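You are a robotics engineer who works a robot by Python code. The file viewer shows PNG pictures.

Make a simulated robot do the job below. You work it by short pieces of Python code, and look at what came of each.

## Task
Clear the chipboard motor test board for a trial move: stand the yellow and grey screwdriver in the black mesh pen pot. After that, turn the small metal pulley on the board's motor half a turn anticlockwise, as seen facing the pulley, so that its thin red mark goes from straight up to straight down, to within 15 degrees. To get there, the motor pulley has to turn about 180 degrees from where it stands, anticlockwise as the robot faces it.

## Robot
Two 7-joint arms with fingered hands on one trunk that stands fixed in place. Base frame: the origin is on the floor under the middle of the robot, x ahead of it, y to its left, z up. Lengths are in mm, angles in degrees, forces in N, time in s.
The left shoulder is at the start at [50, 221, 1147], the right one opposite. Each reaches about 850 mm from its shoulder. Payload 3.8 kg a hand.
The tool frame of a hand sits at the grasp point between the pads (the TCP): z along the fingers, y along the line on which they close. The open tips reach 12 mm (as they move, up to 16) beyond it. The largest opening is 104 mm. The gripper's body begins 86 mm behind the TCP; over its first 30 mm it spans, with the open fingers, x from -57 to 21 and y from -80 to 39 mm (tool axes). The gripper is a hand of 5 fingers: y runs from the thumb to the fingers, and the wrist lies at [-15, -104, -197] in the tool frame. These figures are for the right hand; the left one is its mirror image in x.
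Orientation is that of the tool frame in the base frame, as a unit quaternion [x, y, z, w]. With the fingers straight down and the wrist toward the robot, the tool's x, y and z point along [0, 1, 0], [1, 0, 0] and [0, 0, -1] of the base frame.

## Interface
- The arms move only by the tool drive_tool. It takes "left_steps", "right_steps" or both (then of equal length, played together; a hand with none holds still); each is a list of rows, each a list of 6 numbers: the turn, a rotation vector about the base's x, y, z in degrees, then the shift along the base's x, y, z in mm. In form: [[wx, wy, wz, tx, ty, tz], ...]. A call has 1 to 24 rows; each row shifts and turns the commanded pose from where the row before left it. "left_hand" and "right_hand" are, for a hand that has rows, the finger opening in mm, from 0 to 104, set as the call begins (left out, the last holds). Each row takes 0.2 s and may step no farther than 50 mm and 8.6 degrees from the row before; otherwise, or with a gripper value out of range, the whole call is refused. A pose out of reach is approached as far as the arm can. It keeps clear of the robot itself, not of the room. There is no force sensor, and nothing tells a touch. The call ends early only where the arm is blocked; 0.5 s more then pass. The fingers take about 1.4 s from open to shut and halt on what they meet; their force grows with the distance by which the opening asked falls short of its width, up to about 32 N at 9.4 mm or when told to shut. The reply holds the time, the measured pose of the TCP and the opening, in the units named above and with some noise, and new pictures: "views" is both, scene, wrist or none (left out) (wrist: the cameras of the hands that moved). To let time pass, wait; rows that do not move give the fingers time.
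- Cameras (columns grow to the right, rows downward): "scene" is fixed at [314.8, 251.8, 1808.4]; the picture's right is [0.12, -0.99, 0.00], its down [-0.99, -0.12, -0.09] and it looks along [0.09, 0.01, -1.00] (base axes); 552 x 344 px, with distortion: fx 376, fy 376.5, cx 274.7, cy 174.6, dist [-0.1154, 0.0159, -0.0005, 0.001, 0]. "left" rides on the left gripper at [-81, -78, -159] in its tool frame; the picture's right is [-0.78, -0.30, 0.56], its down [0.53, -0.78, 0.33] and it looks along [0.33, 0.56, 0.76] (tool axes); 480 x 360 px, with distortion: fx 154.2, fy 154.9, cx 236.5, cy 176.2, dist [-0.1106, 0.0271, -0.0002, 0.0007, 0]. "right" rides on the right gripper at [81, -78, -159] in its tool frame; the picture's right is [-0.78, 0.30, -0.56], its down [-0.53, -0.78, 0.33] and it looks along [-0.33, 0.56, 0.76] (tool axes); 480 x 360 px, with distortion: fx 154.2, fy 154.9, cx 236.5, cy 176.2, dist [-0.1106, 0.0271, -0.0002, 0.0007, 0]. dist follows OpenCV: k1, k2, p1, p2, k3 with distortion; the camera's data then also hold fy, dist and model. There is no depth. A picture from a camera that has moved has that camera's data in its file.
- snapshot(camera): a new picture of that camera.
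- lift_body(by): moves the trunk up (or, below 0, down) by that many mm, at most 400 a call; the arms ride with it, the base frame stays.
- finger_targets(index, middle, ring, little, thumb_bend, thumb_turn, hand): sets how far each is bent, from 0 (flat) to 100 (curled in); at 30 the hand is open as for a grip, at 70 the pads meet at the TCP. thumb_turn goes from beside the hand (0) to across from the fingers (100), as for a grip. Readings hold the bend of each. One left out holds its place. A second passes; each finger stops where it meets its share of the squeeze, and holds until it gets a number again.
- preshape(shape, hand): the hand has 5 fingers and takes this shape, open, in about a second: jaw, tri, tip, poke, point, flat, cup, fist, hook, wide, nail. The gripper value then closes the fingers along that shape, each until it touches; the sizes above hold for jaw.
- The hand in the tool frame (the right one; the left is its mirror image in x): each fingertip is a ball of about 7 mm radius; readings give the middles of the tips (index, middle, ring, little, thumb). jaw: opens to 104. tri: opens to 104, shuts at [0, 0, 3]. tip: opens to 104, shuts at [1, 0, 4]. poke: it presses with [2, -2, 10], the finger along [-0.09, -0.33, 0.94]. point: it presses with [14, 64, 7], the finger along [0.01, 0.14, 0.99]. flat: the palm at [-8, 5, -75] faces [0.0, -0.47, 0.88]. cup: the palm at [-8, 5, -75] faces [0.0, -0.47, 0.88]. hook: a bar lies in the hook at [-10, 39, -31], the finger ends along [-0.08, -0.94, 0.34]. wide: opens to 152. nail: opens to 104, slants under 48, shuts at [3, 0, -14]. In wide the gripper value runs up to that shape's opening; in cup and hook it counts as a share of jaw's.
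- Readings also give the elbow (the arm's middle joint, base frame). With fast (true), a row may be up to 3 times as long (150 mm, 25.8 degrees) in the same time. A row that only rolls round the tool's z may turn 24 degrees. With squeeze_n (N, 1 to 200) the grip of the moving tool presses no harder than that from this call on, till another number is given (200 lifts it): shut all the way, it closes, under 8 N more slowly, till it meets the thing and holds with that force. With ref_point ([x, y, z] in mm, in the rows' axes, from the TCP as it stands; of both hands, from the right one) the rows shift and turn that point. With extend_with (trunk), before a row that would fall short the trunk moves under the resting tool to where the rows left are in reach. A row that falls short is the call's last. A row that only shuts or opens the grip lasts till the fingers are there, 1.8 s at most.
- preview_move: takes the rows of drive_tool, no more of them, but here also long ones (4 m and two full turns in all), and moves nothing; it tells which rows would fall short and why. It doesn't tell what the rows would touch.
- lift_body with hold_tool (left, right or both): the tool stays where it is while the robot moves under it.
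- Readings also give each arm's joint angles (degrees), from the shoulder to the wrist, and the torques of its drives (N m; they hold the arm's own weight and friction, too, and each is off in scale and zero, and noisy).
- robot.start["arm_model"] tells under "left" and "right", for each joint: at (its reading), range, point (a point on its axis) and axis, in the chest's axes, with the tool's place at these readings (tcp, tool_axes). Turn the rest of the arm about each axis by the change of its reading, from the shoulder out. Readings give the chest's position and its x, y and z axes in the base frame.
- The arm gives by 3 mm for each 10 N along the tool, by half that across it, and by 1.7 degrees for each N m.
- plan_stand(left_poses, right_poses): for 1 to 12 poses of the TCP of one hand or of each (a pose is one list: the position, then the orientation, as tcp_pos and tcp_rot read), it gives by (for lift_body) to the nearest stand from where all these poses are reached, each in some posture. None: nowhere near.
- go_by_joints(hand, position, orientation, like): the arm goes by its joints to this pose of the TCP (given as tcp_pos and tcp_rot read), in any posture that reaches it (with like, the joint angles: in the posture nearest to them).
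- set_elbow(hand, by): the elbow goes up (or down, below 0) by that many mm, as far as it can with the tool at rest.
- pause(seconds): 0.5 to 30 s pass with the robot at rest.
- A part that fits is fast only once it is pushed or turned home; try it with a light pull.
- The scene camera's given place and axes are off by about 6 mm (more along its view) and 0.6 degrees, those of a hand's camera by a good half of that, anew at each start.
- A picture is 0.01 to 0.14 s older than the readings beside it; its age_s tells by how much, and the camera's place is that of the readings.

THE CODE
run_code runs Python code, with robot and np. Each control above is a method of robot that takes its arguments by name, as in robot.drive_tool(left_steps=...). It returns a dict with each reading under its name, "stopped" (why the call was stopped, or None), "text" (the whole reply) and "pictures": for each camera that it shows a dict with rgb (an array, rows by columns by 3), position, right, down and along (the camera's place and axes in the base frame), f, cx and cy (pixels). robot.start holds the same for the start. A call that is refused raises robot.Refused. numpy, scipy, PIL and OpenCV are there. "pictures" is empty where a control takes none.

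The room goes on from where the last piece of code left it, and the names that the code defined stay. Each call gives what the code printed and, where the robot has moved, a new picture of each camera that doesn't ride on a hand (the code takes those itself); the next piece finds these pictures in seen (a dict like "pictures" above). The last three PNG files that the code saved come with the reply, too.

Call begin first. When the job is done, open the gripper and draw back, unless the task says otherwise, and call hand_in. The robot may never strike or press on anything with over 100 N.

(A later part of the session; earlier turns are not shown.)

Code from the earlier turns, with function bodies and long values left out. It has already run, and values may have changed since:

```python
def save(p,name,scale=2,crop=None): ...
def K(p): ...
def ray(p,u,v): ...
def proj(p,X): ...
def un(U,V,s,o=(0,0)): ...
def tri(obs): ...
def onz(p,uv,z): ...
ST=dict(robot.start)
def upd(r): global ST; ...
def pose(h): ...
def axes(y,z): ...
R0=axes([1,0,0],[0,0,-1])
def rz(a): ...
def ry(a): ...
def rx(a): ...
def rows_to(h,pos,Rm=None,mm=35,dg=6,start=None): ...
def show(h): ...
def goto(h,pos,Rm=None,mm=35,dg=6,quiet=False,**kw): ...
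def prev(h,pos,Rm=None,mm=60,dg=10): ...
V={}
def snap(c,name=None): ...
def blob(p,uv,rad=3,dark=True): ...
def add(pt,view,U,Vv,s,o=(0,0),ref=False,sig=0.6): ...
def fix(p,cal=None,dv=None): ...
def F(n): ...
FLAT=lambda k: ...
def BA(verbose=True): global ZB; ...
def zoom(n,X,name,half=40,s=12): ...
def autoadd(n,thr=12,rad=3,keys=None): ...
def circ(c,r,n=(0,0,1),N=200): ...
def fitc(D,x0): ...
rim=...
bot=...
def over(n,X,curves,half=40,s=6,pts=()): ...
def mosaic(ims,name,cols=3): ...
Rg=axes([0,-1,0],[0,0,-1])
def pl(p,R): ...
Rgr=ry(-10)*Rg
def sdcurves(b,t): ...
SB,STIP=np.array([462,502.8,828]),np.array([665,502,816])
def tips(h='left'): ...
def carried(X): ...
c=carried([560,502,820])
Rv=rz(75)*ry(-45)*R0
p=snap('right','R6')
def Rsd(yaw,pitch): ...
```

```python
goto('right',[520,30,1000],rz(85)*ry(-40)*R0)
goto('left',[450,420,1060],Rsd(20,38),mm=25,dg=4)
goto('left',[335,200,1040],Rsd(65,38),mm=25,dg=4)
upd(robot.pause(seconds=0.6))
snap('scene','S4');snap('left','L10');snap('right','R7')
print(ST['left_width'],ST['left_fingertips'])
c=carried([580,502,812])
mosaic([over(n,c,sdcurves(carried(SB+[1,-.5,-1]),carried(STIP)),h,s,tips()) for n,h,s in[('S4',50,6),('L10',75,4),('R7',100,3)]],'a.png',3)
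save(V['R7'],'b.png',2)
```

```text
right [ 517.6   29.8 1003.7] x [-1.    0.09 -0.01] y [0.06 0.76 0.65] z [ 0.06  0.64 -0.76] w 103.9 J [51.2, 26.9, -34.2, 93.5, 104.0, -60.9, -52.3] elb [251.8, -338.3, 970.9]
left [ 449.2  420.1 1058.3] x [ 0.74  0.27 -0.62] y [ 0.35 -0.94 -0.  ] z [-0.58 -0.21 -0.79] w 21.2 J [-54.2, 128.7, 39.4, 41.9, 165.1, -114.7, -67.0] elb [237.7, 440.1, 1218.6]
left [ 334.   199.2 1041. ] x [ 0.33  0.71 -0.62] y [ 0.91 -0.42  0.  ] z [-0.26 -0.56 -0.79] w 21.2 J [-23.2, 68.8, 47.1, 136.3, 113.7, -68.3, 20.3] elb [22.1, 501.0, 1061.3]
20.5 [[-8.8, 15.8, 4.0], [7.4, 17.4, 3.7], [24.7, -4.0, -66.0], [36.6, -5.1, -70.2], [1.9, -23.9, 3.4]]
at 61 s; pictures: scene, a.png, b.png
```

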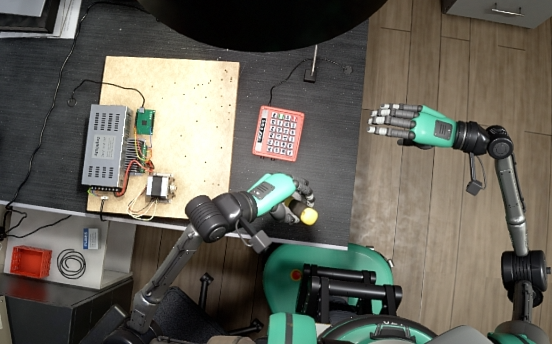

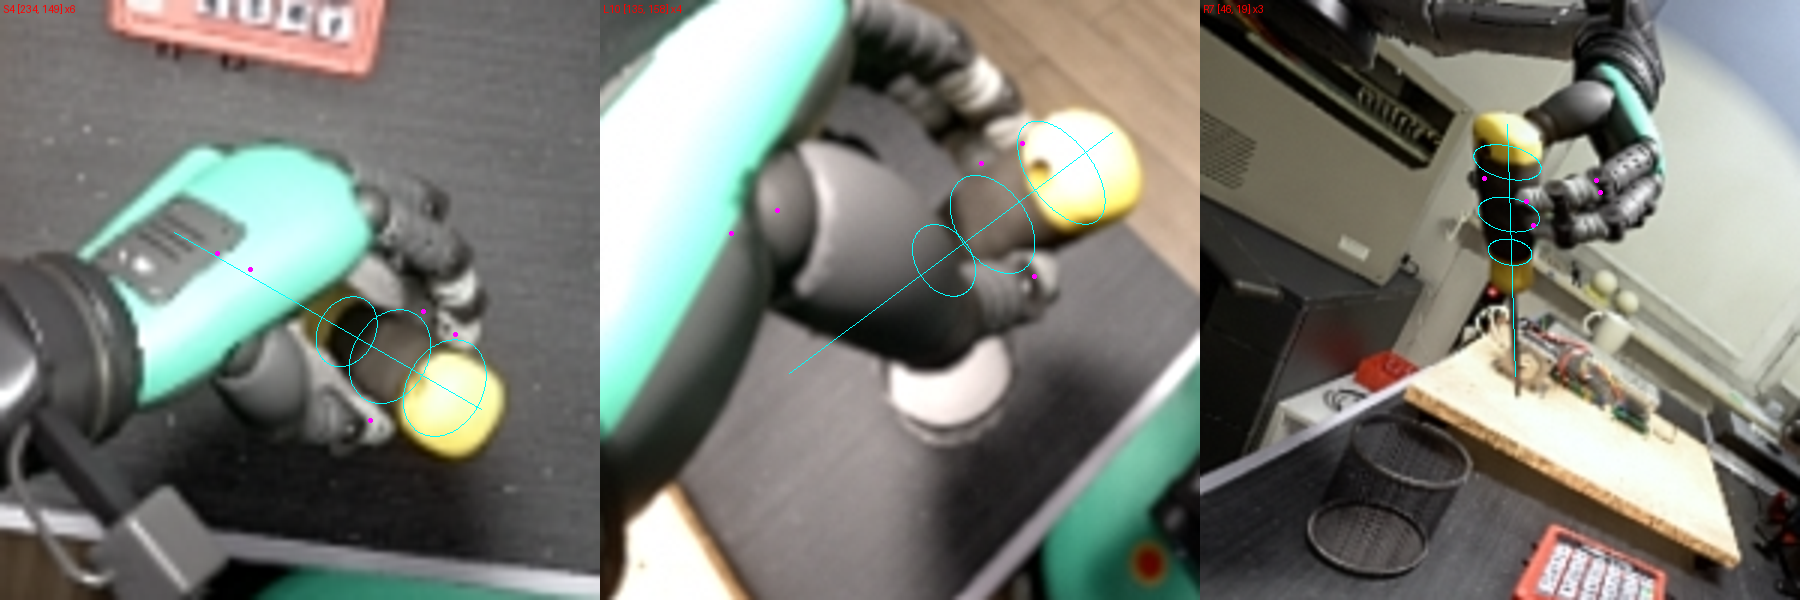

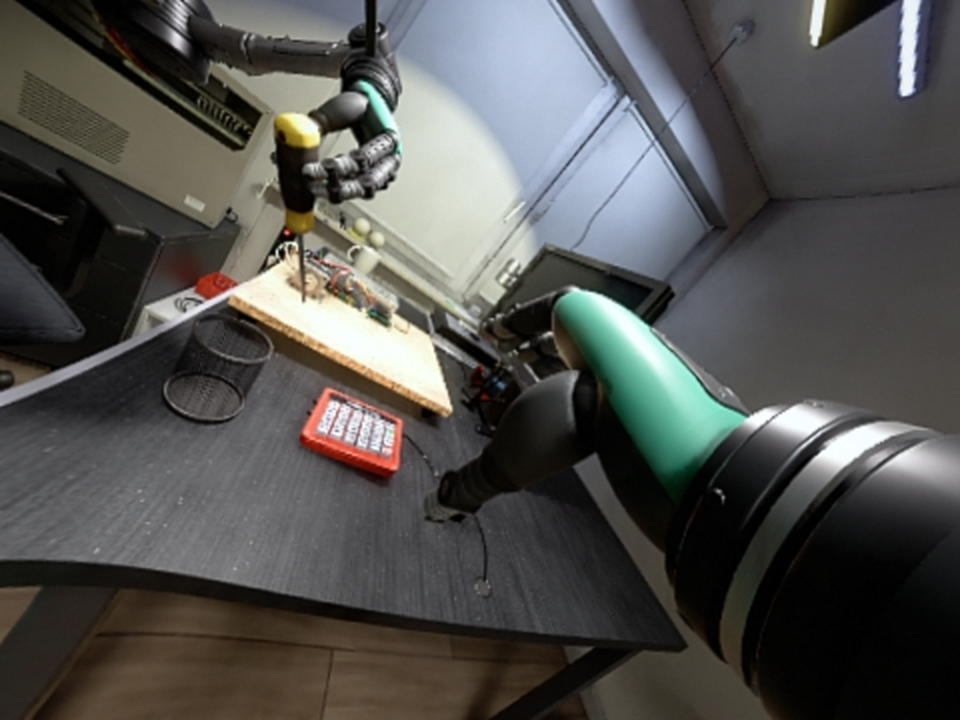

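```python
def intool(p,T):
    q=dict(p);q['position']=T[1].inv().apply(np.array(p['position'])-T[0])
    for k in['right','down','along']: q[k]=T[1].inv().apply(p[k])
    return q
T7=pose('left')
prev('left',[370,230,1020],Rsd(15,32))
goto('left',[370,230,1020],Rsd(15,32),mm=25,dg=4)
upd(robot.pause(seconds=0.6))
snap('scene','S5');snap('left','L11');snap('right','R8');T8=pose('left')
print(ST['left_width'],ST['left_fingertips'])
c=carried([580,502,812])
mosaic([over(n,c,[],h,s) for n,h,s in[('S5',50,8),('R8',80,5)]],'a.png',2)
over('R7',T7[0]+[20,40,-60],[],80,6).save('b.png')
print([ (proj(F(n),c)[0].astype(int)-h).tolist() for n,h in[('S5',50),('R8',80)]],proj(F('R7'),T7[0]+[20,40,-60])[0].astype(int)-80)
```

```text
every row is in reach
left fingertips at the last pose, as now bent (base frame): [[366.0, 212.0, 1023.0], [380.0, 214.0, 1015.0], [424.0, 248.0, 1064.0], [436.0, 253.0, 1062.0], [365.0, 253.0, 1018.0]]
left [ 371.7  228.9 1021.1] x [ 0.82  0.22 -0.53] y [ 0.26 -0.97  0.  ] z [-0.51 -0.14 -0.85] w 20.0 J [-32.2, 113.4, 36.3, 103.9, 154.0, -77.7, -46.9] elb [153.1, 480.9, 1232.9]
20.0 [[-9.4, 17.9, 3.9], [5.6, 16.7, 3.2], [24.7, -4.0, -66.0], [36.6, -5.1, -70.2], [-2.2, -24.6, 2.6]]
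[[234, 121], [90, 62]] [70 37]
at 65 s; pictures: scene, a.png, b.png
```

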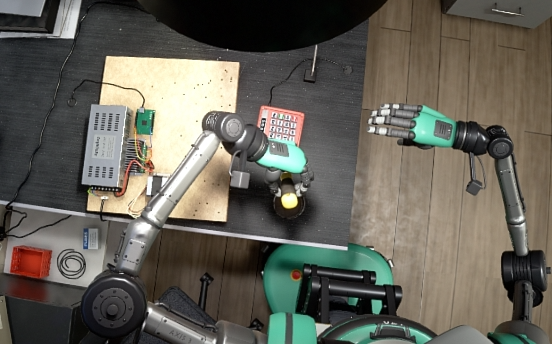

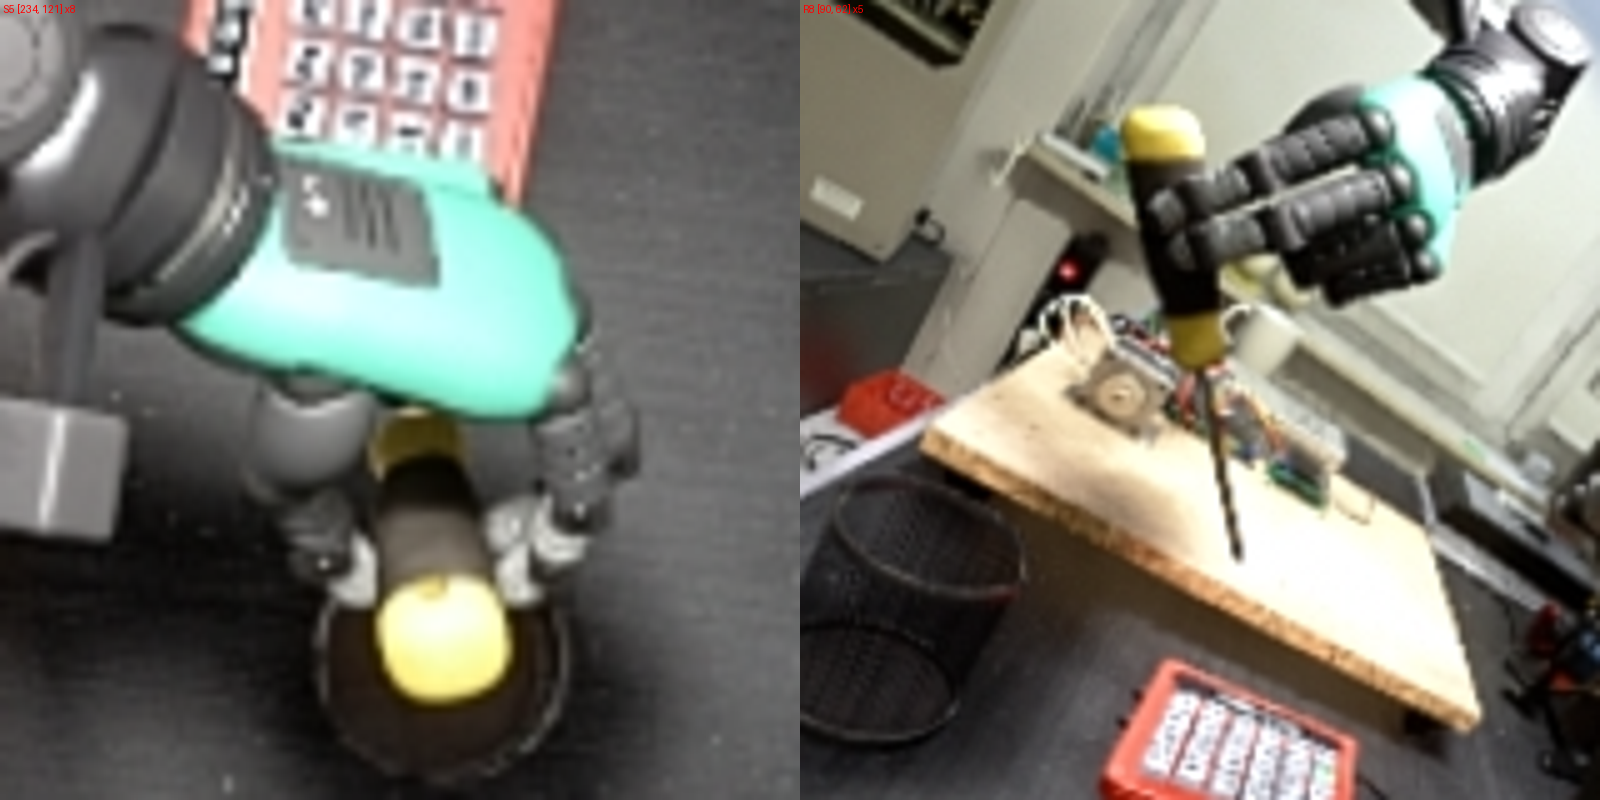

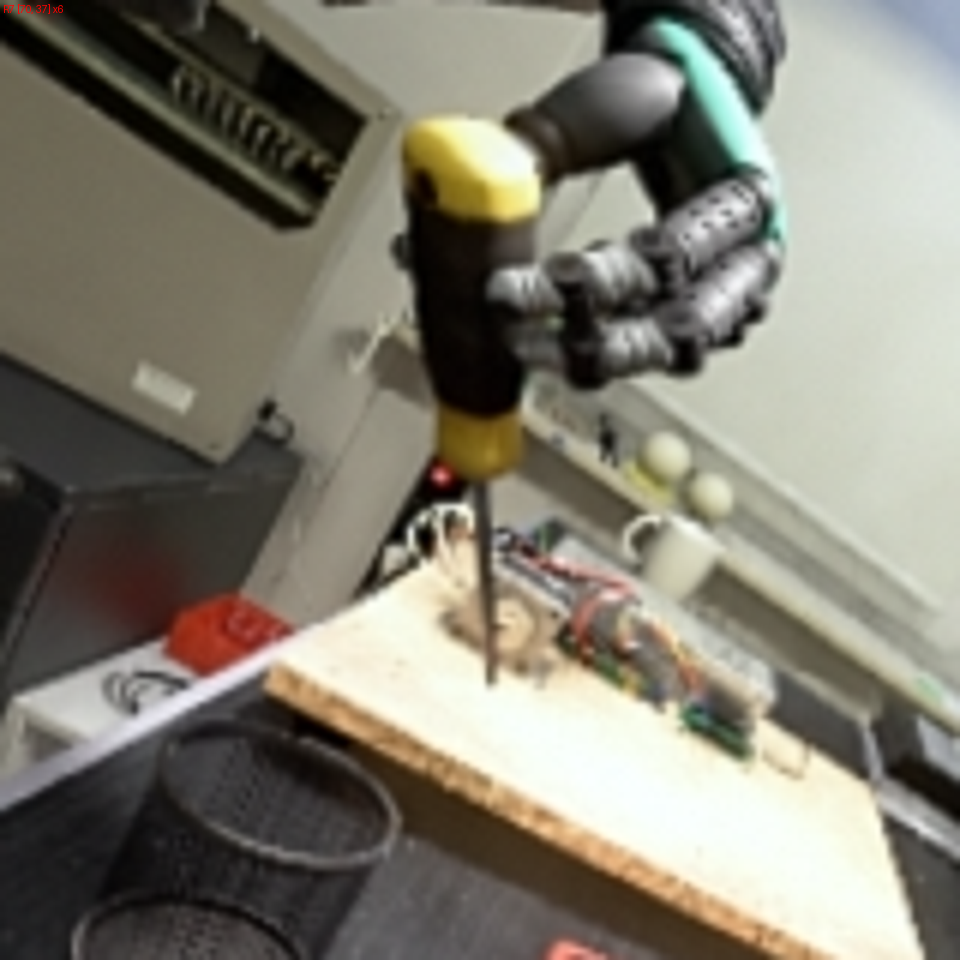

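```python
A=intool(F('R7'),T7);B=intool(F('R8'),T8)
tipT,e1=tri([(A,un(490,686,6,(70,37))),(B,un(438,561,5,(90,62)))])
shT,e2=tri([(A,un(481,478,6,(70,37))),(B,un(401,366,5,(90,62)))])
capT,e3=tri([(A,un(472,172,6,(70,37))),(B,un(364,135,5,(90,62))),(intool(F('S5'),T8),un(443,636,8,(234,121)))])
print(tipT,e1,shT,e2,capT,e3)
aT=(tipT-capT)/np.linalg.norm(tipT-capT);print(aT,np.linalg.norm(tipT-capT),np.degrees(np.arctan2(aT[2],aT[0])),np.degrees(np.arcsin(aT[1])))
rim,e=fitc(dict(R5=[(355,446),(398,485),(360,516),(316,478)],L0=[(1015,373),(1091,425),(1020,467),(947,415)],L2=[(970,214),(1015,240),(945,287),(901,260)],R0=[(185,485),(243,520),(160,588),(102,550)],R4=[(255,653),(311,700),(125,864),(73,820)]),rim);print(rim)
bot,e=fitc(dict(R5=[(300,520),(338,551),(376,520)],L0=[(931,450),(990,494)],L2=[(896,315),(935,341),(990,305)],R0=[(258,540),(200,590),(152,555),(210,506)]),bot);print(bot)
potc=[circ(rim[:3],rim[3]),circ(bot[:3],bot[3])]
mosaic([over(n,(rim[:3]+bot[:3])/2,potc,50,6) for n in['R8','L6','L10']],'a.png')
```

```text
[142.8  20.3  54.3] [2.7, 2.7] [53.6  9.5 23.8] [2.7, 2.7] [-31.1  -4.2  -6.8] [1.6, 1.6, 0.2]
[0.93523459 0.13176105 0.32859594] 185.94265244961954 19.358994175694715 7.571368798280222
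[349.31504725 220.2309822  846.61948164  40.26313691]
[348.63352376 220.19608474 759.23559168  40.75339015]
at 65 s; pictures: a.png
```

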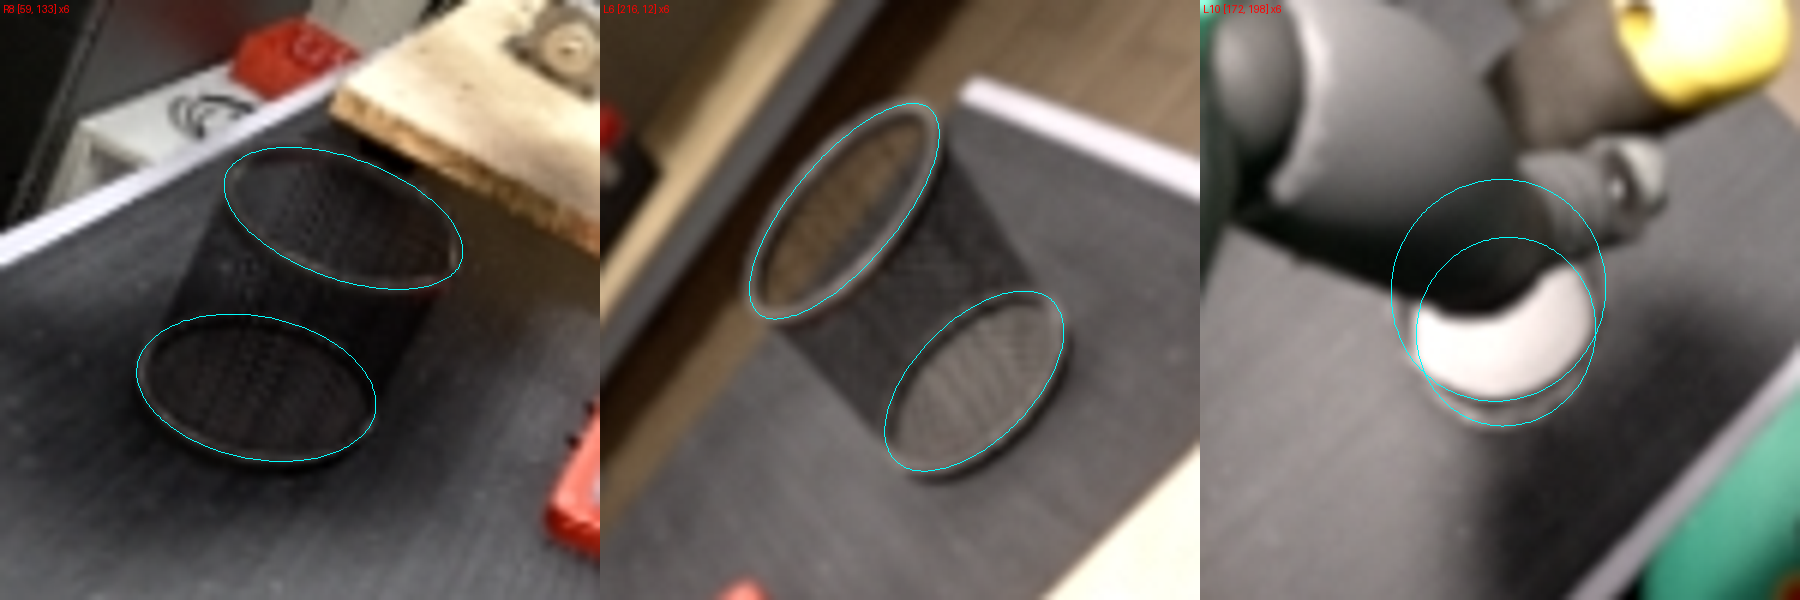

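```python
def onsphere(p,uv,c,r,near):
    o,d=ray(p,*uv);b=(o-c)@d;disc=b*b-((o-c)@(o-c)-r*r)
    if disc<0: return o-b*d
    s=[o+t*d for t in(-b-np.sqrt(disc),-b+np.sqrt(disc))];return min(s,key=lambda x:np.linalg.norm(x-near))
for Ln in[188,192,196]:
    print(Ln,onsphere(A,un(490,686,6,(70,37)),capT,Ln,tipT).round(1),onsphere(B,un(438,561,5,(90,62)),capT,Ln,tipT).round(1))
tipT=np.array([149.,10,55]);aT=(tipT-capT)/np.linalg.norm(tipT-capT)
PC=np.array([349,220.2,0])
Rf=Rsd(60,40);t=Rf.apply(aT);print('axis',t,np.degrees(np.arccos(-t[2])))
hd=np.r_[t[:2]/np.linalg.norm(t[:2]),0]
tip_above=PC+[0,0,875]-hd*12
goto('left',tip_above+[0,0,25]-Rf.apply(tipT),Rf,mm=25,dg=4)
goto('left',tip_above-Rf.apply(tipT),Rf,mm=10,dg=4)
upd(robot.pause(seconds=0.5))
def sdnow():
    p,r=pose('left');tp=p+r.apply(tipT);a=r.apply(aT);return tp,a,sdcurves(tp-204*a,tp)
snap('scene','S6');snap('left','L12');snap('right','R9');T9=pose('left')
tp,a,cv=sdnow();print(tp,ST['left_width'],ST['left_fingertips'])
mosaic([over(n,tp-50*a,cv+potc,h,s) for n,h,s in[('S6',45,8),('R9',72,5)]],'a.png',2)
over('L12',tp-80*a,cv+potc,72,5).save('b.png')
```

```text
188 [144.1  21.3  56.5] [146.2  11.7  53.7]
192 [149.1  18.6  55.4] [150.4   4.7  55.2]
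196 [154.   15.9  54.3] [154.4  -1.8  56.6]
axis [ 0.32166508  0.40840001 -0.8542488 ] 31.323156147748808
left [ 295.7  149.  1036.2] x [ 0.4   0.66 -0.64] y [ 0.85 -0.52  0.  ] z [-0.33 -0.55 -0.77] w 20.0 J [-20.0, 69.1, 41.4, 144.0, 113.9, -65.8, 23.3] elb [27.9, 499.1, 1060.1]
left [ 296.7  150.1 1030.1] x [ 0.4   0.66 -0.64] y [ 0.85 -0.52 -0.  ] z [-0.33 -0.55 -0.77] w 20.0 J [-20.7, 68.4, 40.5, 143.8, 113.0, -65.6, 22.2] elb [27.8, 500.6, 1057.2]
[346.47383985 212.71236441 892.47453302] 20.0 [[-9.4, 17.9, 3.9], [5.6, 16.7, 3.2], [24.7, -4.0, -66.0], [36.6, -5.1, -70.2], [-1.5, -24.1, 3.3]]
at 69 s; pictures: scene, a.png, b.png
```

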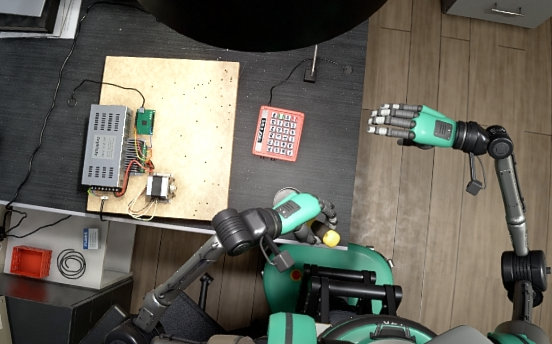

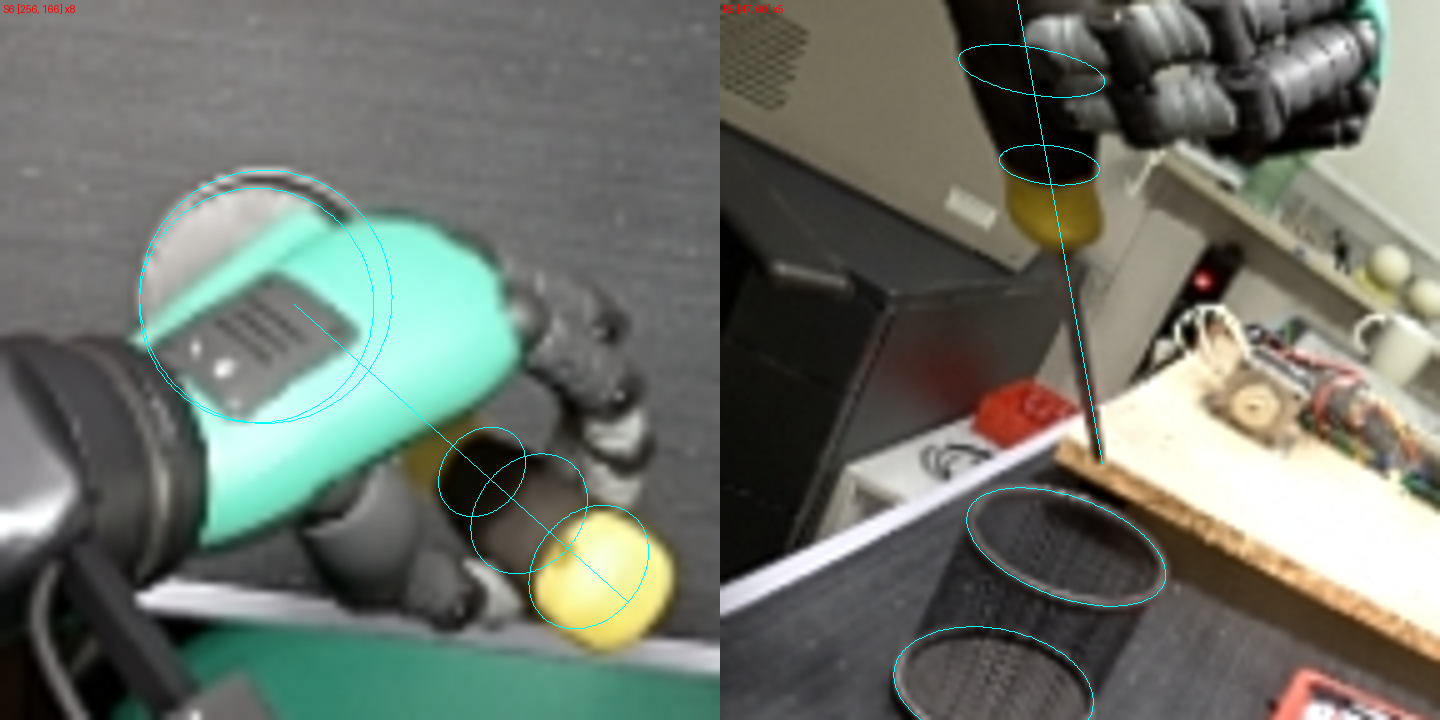

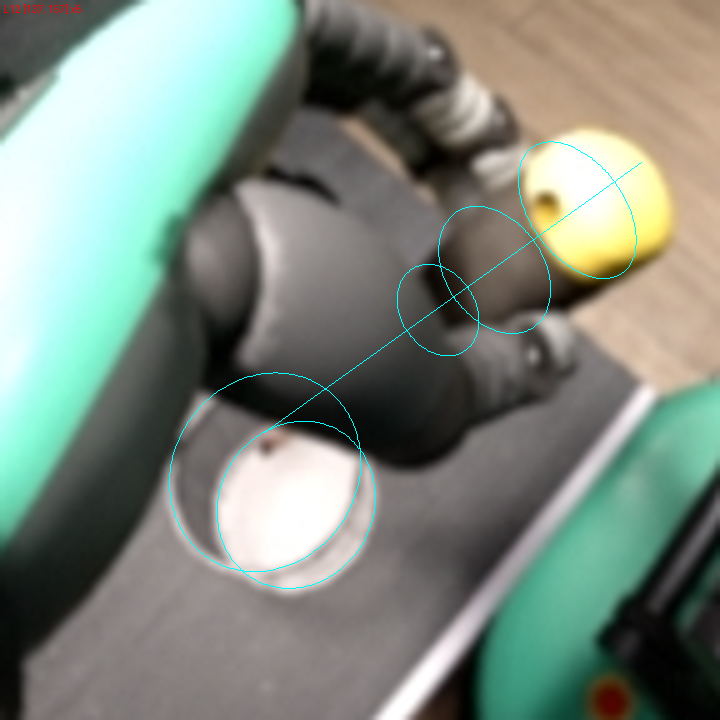

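```python
def offs(n,X,half): uv=proj(F(n),X)[0];return (int(uv[0])-half,int(uv[1])-half)
oR=offs('R9',tp-50*a,72);oL=offs('L12',tp-80*a,72)
X,e=tri([(F('R9'),un(1100-720,468,5,oR)),(F('L12'),un(264,448,5,oL))]);print(X,e)
tipT=T9[1].inv().apply(X-T9[0]);aT=(tipT-capT)/np.linalg.norm(tipT-capT);print(tipT,aT,np.linalg.norm(tipT-capT))
Rf=Rsd(60,36);t=Rf.apply(aT);print('axis',t,np.degrees(np.arccos(-t[2])))
hd=np.r_[t[:2]/np.linalg.norm(t[:2]),0]
goto('left',PC+[0,0,850]-hd*5-Rf.apply(tipT),Rf,mm=10,dg=2)
goto('left',PC+[0,0,795]+hd*15-Rf.apply(tipT),Rf,mm=10,dg=2)
upd(robot.pause(seconds=0.5))
snap('scene','S6');snap('left','L13');snap('right','R10');T9=pose('left')
tp,a,cv=sdnow();print(tp,ST['left_width'],ST['left_fingertips'])
mosaic([over(n,tp-50*a,cv+potc,h,s) for n,h,s in[('L13',72,5),('R10',60,6)]],'a.png',2)
```

```text
[344.6 216.6 887.8] [0.9, 0.9]
[153.79157672   6.37821128  57.09754242] [0.9437705  0.05399599 0.32616205] 195.90734959085015
axis [ 0.33266846  0.4682067  -0.81860502] 35.05460629567929
left [ 297.8  150.8 1026.6] x [ 0.39  0.66 -0.64] y [ 0.86 -0.52 -0.  ] z [-0.33 -0.55 -0.77] w 20.0 J [-21.1, 68.1, 40.1, 143.8, 112.2, -65.2, 22.2] elb [26.8, 496.0, 1057.8]
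left [307.3 156.4 930.9] x [ 0.41  0.7  -0.58] y [ 0.86 -0.5  -0.  ] z [-0.29 -0.5  -0.81] w 20.2 J [-30.6, 65.6, 30.4, 142.7, 97.9, -56.4, 12.6] elb [6.7, 492.9, 1045.5]
[358.94179011 232.67980886 795.16805147] 21.0 [[-9.7, 16.8, 3.8], [6.2, 15.9, 3.8], [24.7, -4.0, -66.0], [36.6, -5.1, -70.2], [-2.3, -23.5, 2.9]]
at 72 s; pictures: scene, a.png
```

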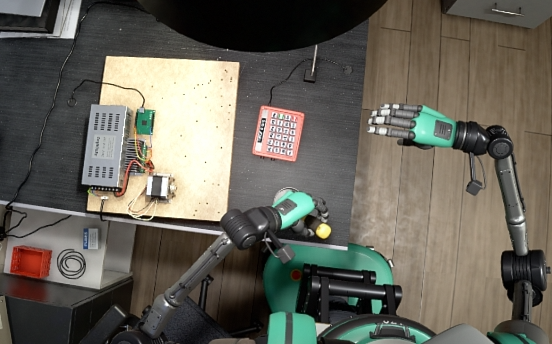

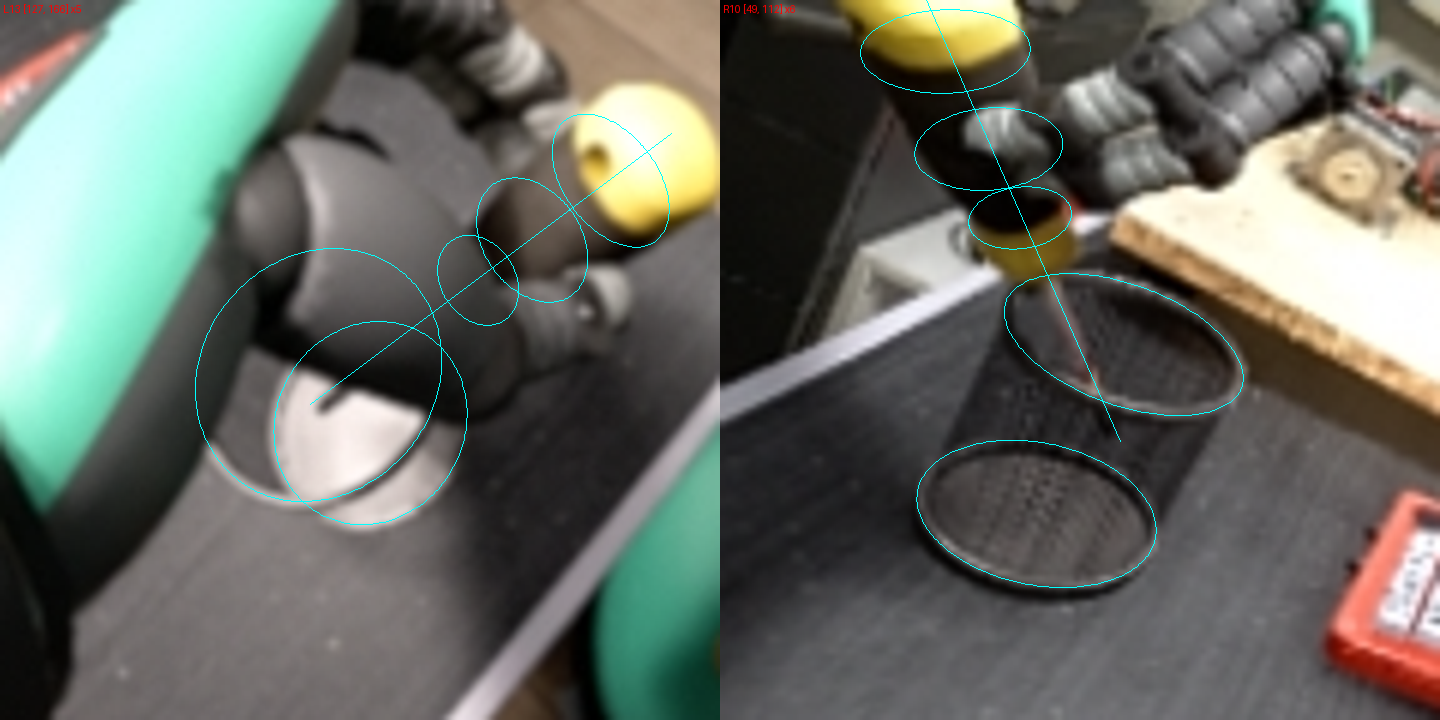

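```python
oR=offs('R10',tp-50*a,60);oL=offs('L13',tp-50*a,72)
X,e=tri([(F('R10'),un(391,438,6,oR)),(F('L13'),un(320,409,5,oL))]);print(X,e)
tipT=T9[1].inv().apply(X-T9[0]);capT=np.array([-33.,-4,-6]);aT=(tipT-capT)/np.linalg.norm(tipT-capT);print(tipT,aT,np.linalg.norm(tipT-capT))
for pit in[36,38,39,40]:
    t=Rsd(60,pit).apply(aT);print(pit,np.degrees(np.arccos(-t[2])))
Rf=Rsd(60,39);t=Rf.apply(aT);hd=np.r_[t[:2]/np.linalg.norm(t[:2]),0]
goto('left',PC+[0,0,772]+hd*27-Rf.apply(tipT),Rf,mm=6,dg=1)
upd(robot.pause(seconds=0.5))
snap('scene','S6');snap('left','L14');snap('right','R11');T9=pose('left')
tp,a,cv=sdnow();print(tp,(tp-PC)@hd,ST['left_width'],ST['left_fingertips'])
mosaic([over(n,tp-50*a,cv+potc,h,s) for n,h,s in[('L14',72,5),('R11',60,6)]],'a.png',2)
```

```text
[355.3 231.2 795.5] [0.4, 0.4]
[151.07135714   3.97229053  58.63851942] [0.94272975 0.04083045 0.33104909] 195.25357904172756
36 34.71982838793564
38 32.725248940300744
39 31.728185067514406
40 30.731291525436124
left [317.7 175.8 912.2] x [ 0.38  0.67 -0.63] y [ 0.87 -0.5  -0.  ] z [-0.32 -0.55 -0.77] w 21.2 J [-29.8, 64.0, 27.2, 136.0, 102.6, -56.7, 5.0] elb [1.5, 492.4, 1035.0]
[361.09203288 243.57528641 771.62910829] 26.115868015206296 19.6 [[-10.0, 16.3, 4.1], [6.5, 17.1, 4.1], [24.7, -4.0, -66.0], [36.6, -5.1, -70.2], [-0.4, -24.3, 3.1]]
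at 74 s; pictures: scene, a.png
```

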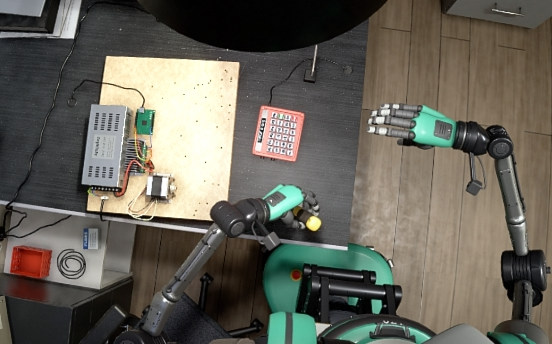

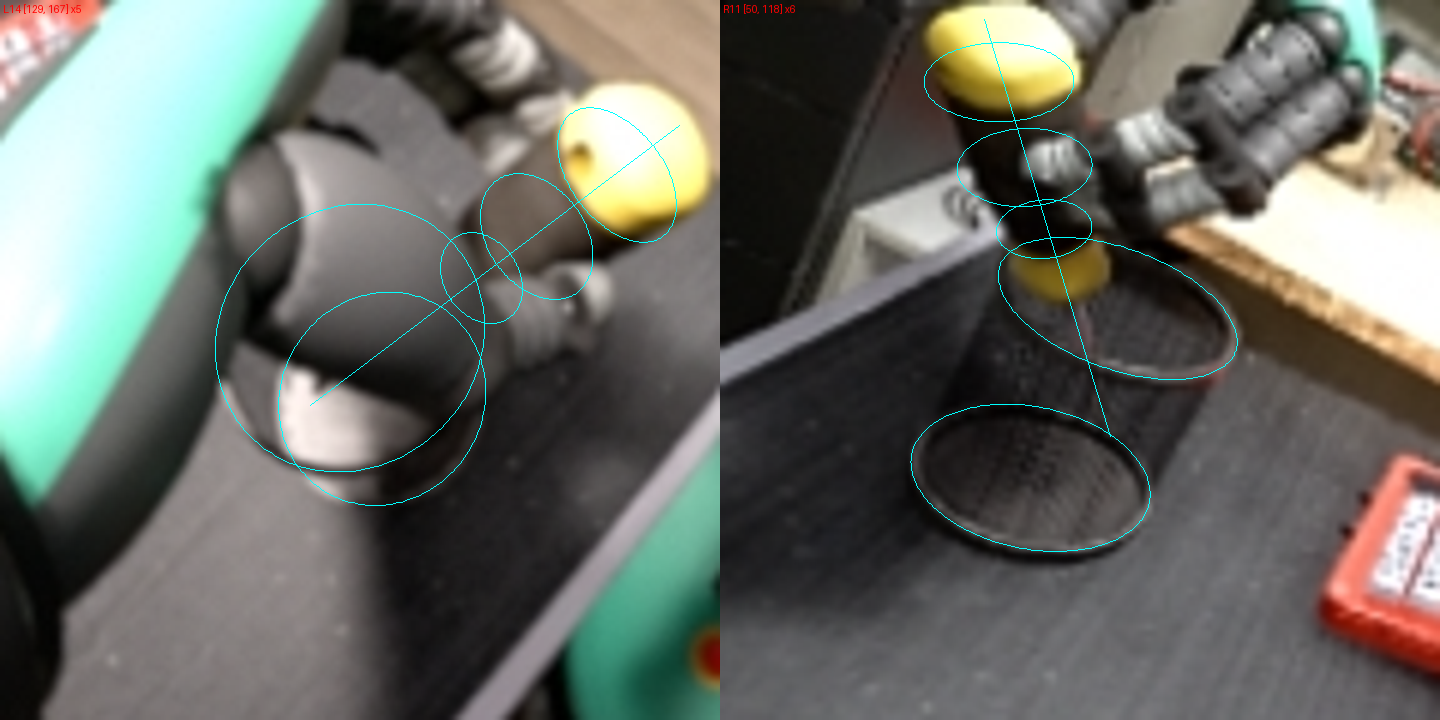

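```python
d=hd*3+[0,0,-12]
upd(robot.drive_tool(left_steps=[list(map(float,np.r_[0,0,0,d/4]))]*4));show('left')
upd(robot.pause(seconds=0.5))
snap('left','L14');snap('right','R11')
tp,a,cv=sdnow();print(tp,(tp-PC)@hd,ST['left_width'],ST['left_fingertips'])
def bright(p,g=0.55):
    q=dict(p);q['rgb']=(255*(np.asarray(p['rgb'])/255.)**g).astype(np.uint8);return q
mosaic([over(bright(F(n)),tp-50*a,[cv[0]]+potc,h,s) for n,h,s in[('L14',72,5),('R11',60,6)]],'a.png',2)
```

```text
left [323.  179.3 902. ] x [ 0.38  0.67 -0.63] y [ 0.87 -0.5  -0.  ] z [-0.32 -0.55 -0.78] w 19.9 J [-29.3, 64.4, 25.0, 134.7, 102.3, -55.5, 3.4] elb [2.5, 486.4, 1036.4]
[365.90626503 247.22892556 760.71474504] 31.852178640941844 19.9 [[-9.0, 16.6, 3.4], [7.4, 16.5, 4.4], [24.7, -4.0, -66.0], [36.6, -5.1, -70.2], [-0.8, -23.9, 3.3]]
at 76 s; pictures: scene, a.png
```

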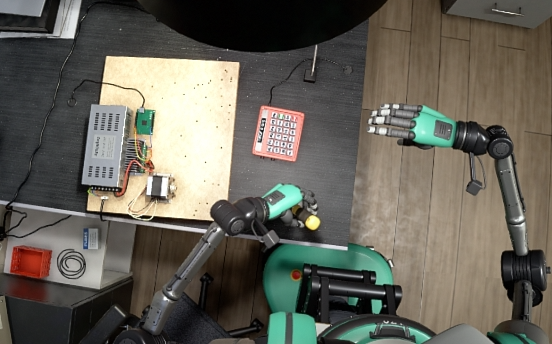

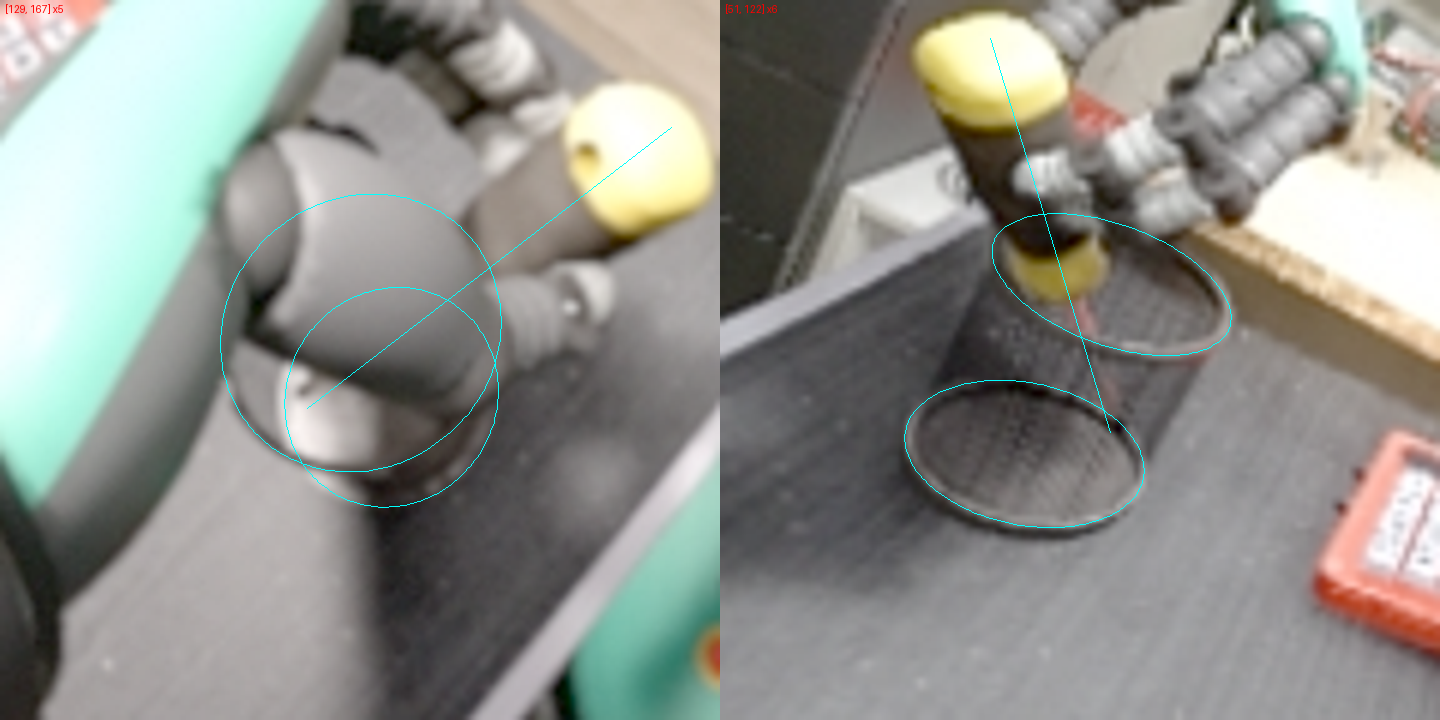

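```python
ims=[]
upd(robot.drive_tool(left_steps=[[0]*6]*3,left_hand=0,squeeze_n=3));print(ST['left_width'],ST['left_fingertips'])
snap('right','R11');ims.append(over(bright(F('R11')),tp-50*a,potc,60,5))
upd(robot.drive_tool(left_steps=[[0]*6]*4,left_hand=33));print(ST['left_width'],ST['left_fingertips'])
snap('right','R11');ims.append(over(bright(F('R11')),tp-50*a,potc,60,5))
upd(robot.drive_tool(left_steps=[[0]*6]*4,left_hand=58));print(ST['left_width'],ST['left_fingertips'])
upd(robot.pause(seconds=0.5))
snap('right','R11');ims.append(over(bright(F('R11')),tp-50*a,potc,60,5))
mosaic(ims,'a.png',3)
snap('left','L14');over(bright(F('L14')),tp-90*a,potc,72,5).save('b.png')
```

```text
25.4 [[-9.1, 18.1, 3.9], [9.0, 17.4, 4.6], [24.7, -4.0, -66.0], [36.6, -5.1, -70.2], [-1.6, -24.2, 3.0]]
31.6 [[-9.5, 22.4, 4.3], [9.3, 23.5, 4.1], [24.8, -6.3, -57.1], [35.8, -8.0, -62.8], [-1.1, -26.3, 2.5]]
56.5 [[-9.2, 35.0, 4.1], [9.1, 35.4, 4.6], [25.1, -7.7, -56.1], [36.1, -8.8, -62.1], [0.1, -36.5, 2.8]]
at 81 s; pictures: scene, a.png, b.png
```

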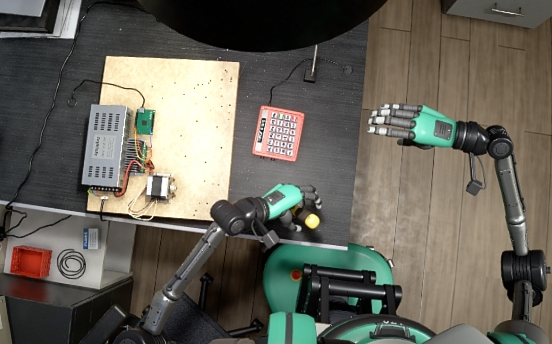

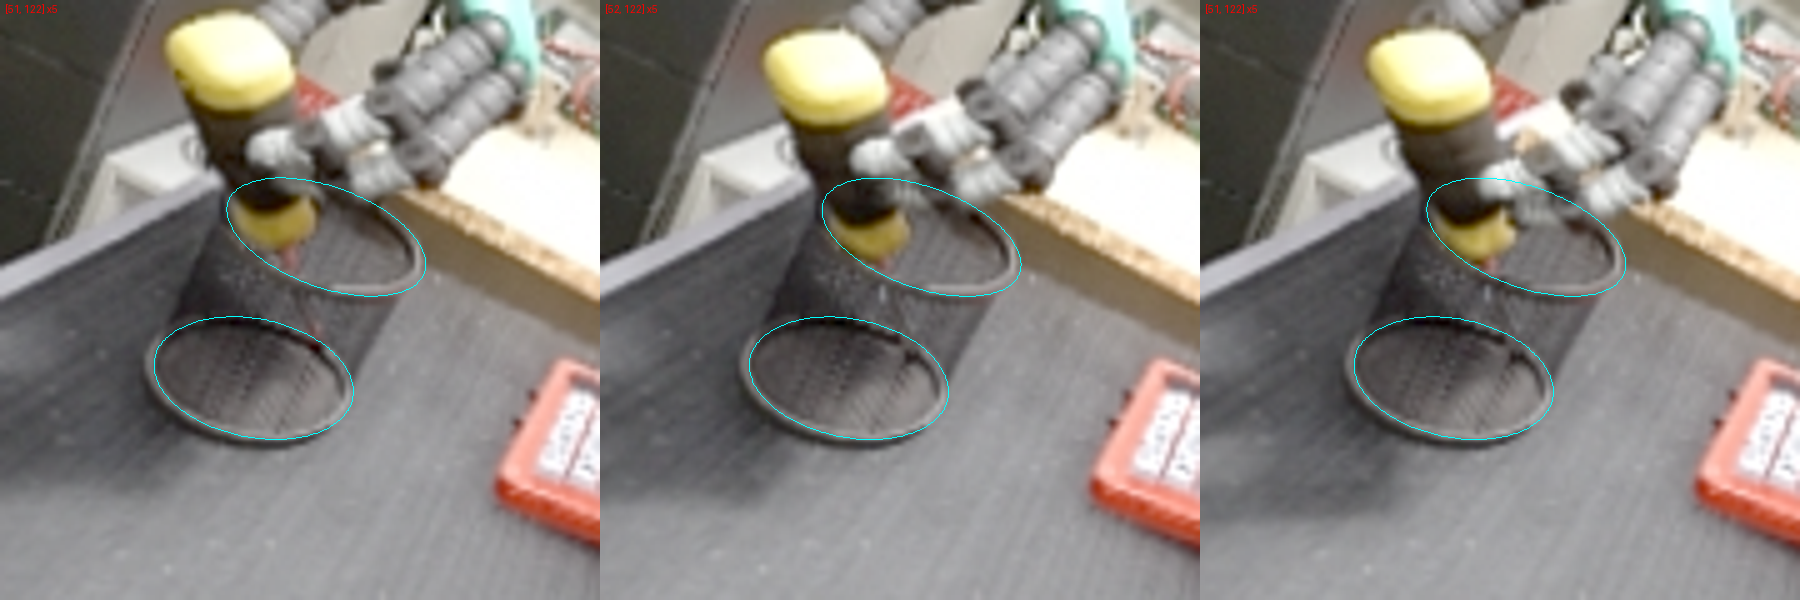

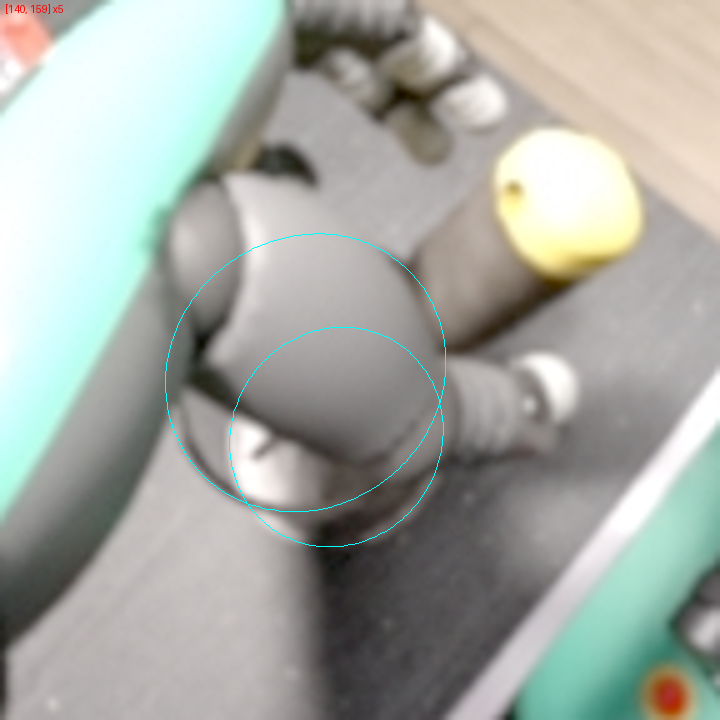

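```python
p,r=pose('left');zz=r.as_matrix()[:,2]
goto('left',p-zz*50,r,mm=10)
goto('left',p-zz*130+[20,10,0],r,mm=25)
goto('left',[430,400,1030],rz(-10)*R0,mm=30,dg=5)
upd(robot.pause(seconds=0.5))
snap('right','R12');snap('left','L15');snap('scene','S7')
mosaic([over(bright(F(n),0.7),[335,200,840],potc,h,s) for n,h,s in[('S7',40,7),('L15',70,4),('R12',70,4)]],'a.png',3)
```

```text
left [338.2 204.1 939.1] x [ 0.38  0.68 -0.63] y [ 0.87 -0.5  -0.  ] z [-0.32 -0.55 -0.78] w 56.5 J [-25.9, 65.0, 30.3, 131.0, 108.1, -62.3, 3.2] elb [9.8, 491.5, 1042.6]
left [ 382.5  261.6 1004.1] x [ 0.38  0.67 -0.64] y [ 0.87 -0.5   0.  ] z [-0.32 -0.55 -0.77] w 56.5 J [-15.3, 73.5, 31.5, 117.3, 120.6, -70.3, -0.2] elb [44.6, 504.1, 1074.3]
left [ 432.6  400.6 1027.1] x [ 0.18  0.98 -0.  ] y [ 0.98 -0.18  0.  ] z [ 0. -0. -1.] w 56.5 J [-19.5, 74.7, 49.1, 120.3, 82.1, -77.9, 9.4] elb [44.3, 510.8, 1091.0]
at 86 s; pictures: scene, a.png
```

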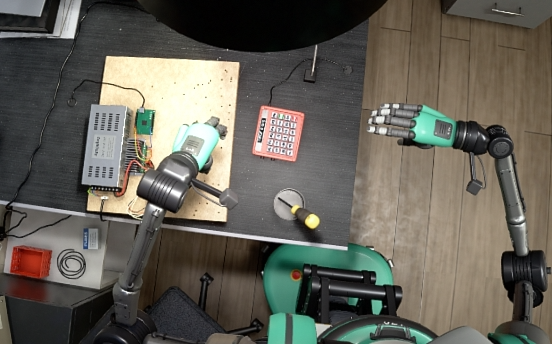

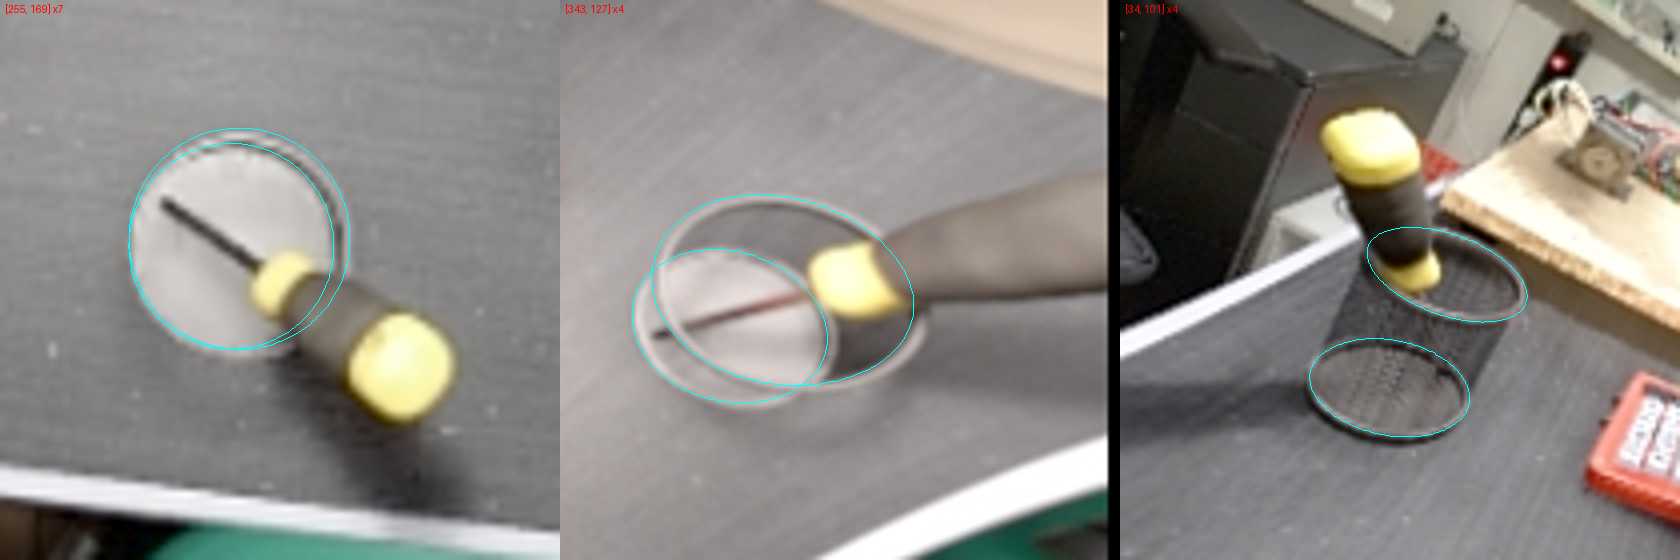

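```python
upd(robot.preshape(shape='tip',hand='left'))
upd(robot.drive_tool(left_steps=[[0]*6]*5,left_hand=54,squeeze_n=10));print(ST['left_fingertips'],ST['left_width'])
goto('left',[400,520,960],rz(0)*ry(-10)*R0,mm=25,dg=4)
upd(robot.pause(seconds=0.6));snap('left','L16');autoadd('L16',rad=3)
YAW=3.1
def Rp(phi,psi):
    return rz(YAW)*ry(-psi)*axes([1,0,0],[0,np.cos(np.radians(phi)),-np.sin(np.radians(phi))])
prev('left',[360,480,920],Rp(55,0))
goto('left',[360,480,920],Rp(55,0),mm=20,dg=4)
upd(robot.pause(seconds=0.6));snap('left','L17');autoadd('L17',rad=3)
snap('right','R13')
C0=np.array([350,520,841.])
ims=[over(n,C0,[],35,10) for n in['L16','L17']];mosaic(ims,'a.png',2)
print([offs(n,C0,35) for n in['L16','L17']])
save(V['L17'],'b.png',2);save(V['R13'],'c.png',4,(40,40,240,200))
```

```text
[[-0.1, 33.6, 3.4], [9.3, -3.4, -47.3], [25.4, -6.9, -55.0], [36.1, -8.8, -62.1], [-0.1, -35.1, 3.1]] 52.9
left [397.8 517.5 956.1] x [-0.  1.  0.] y [0.99 0.   0.17] z [ 0.17  0.   -0.99] w 52.9 J [-25.2, 50.1, 56.7, 116.9, 71.4, -70.7, -7.9] elb [-30.4, 462.4, 997.0]
L16 [('h1', 23, [-0.7, -0.4]), ('h2', 37, [-0.6, -0.2]), ('h3', 38, [-0.7, -0.3]), ('h5', 14, [-0.5, -0.2]), ('h6', 26, [-0.6, -0.1]), ('h7', 20, [-0.6, -0.2]), ('h8', 48, [-0.7, -0.4]), ('h9', 89, [-0.7, -0.2]), ('h10', 47, [-0.8, -0.2]), ('h11', 115, [-0.6, -0.3]), ('h12', 101, [-0.9, -0.5])]
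every row is in reach
left fingertips at the last pose, as now bent (base frame): [[395.0, 486.0, 922.0], [358.0, 462.0, 968.0], [354.0, 470.0, 984.0], [353.0, 475.0, 996.0], [326.0, 482.0, 922.0]]
left [360.4 483.1 926. ] x [-0.05  0.82  0.57] y [1.   0.06 0.  ] z [-0.03  0.57 -0.82] w 52.9 J [-38.2, 54.1, 45.8, 140.6, 26.8, -79.3, 11.6] elb [-46.7, 469.4, 1027.8]
L17 [('h2', 15, [0.0, -0.2]), ('h3', 28, [-0.1, -0.1]), ('h6', 21, [0.2, -0.3]), ('h7', 18, [0.2, -0.4]), ('h8', 53, [0.1, -0.2]), ('h9', 86, [0.3, -0.4]), ('h10', 44, [0.2, -0.4]), ('h11', 55, [0.2, -0.5]), ('h12', 50, [0.2, -0.5])]
[(251, 222), (242, 182)]
at 94 s; pictures: scene, a.png, b.png, c.png
```

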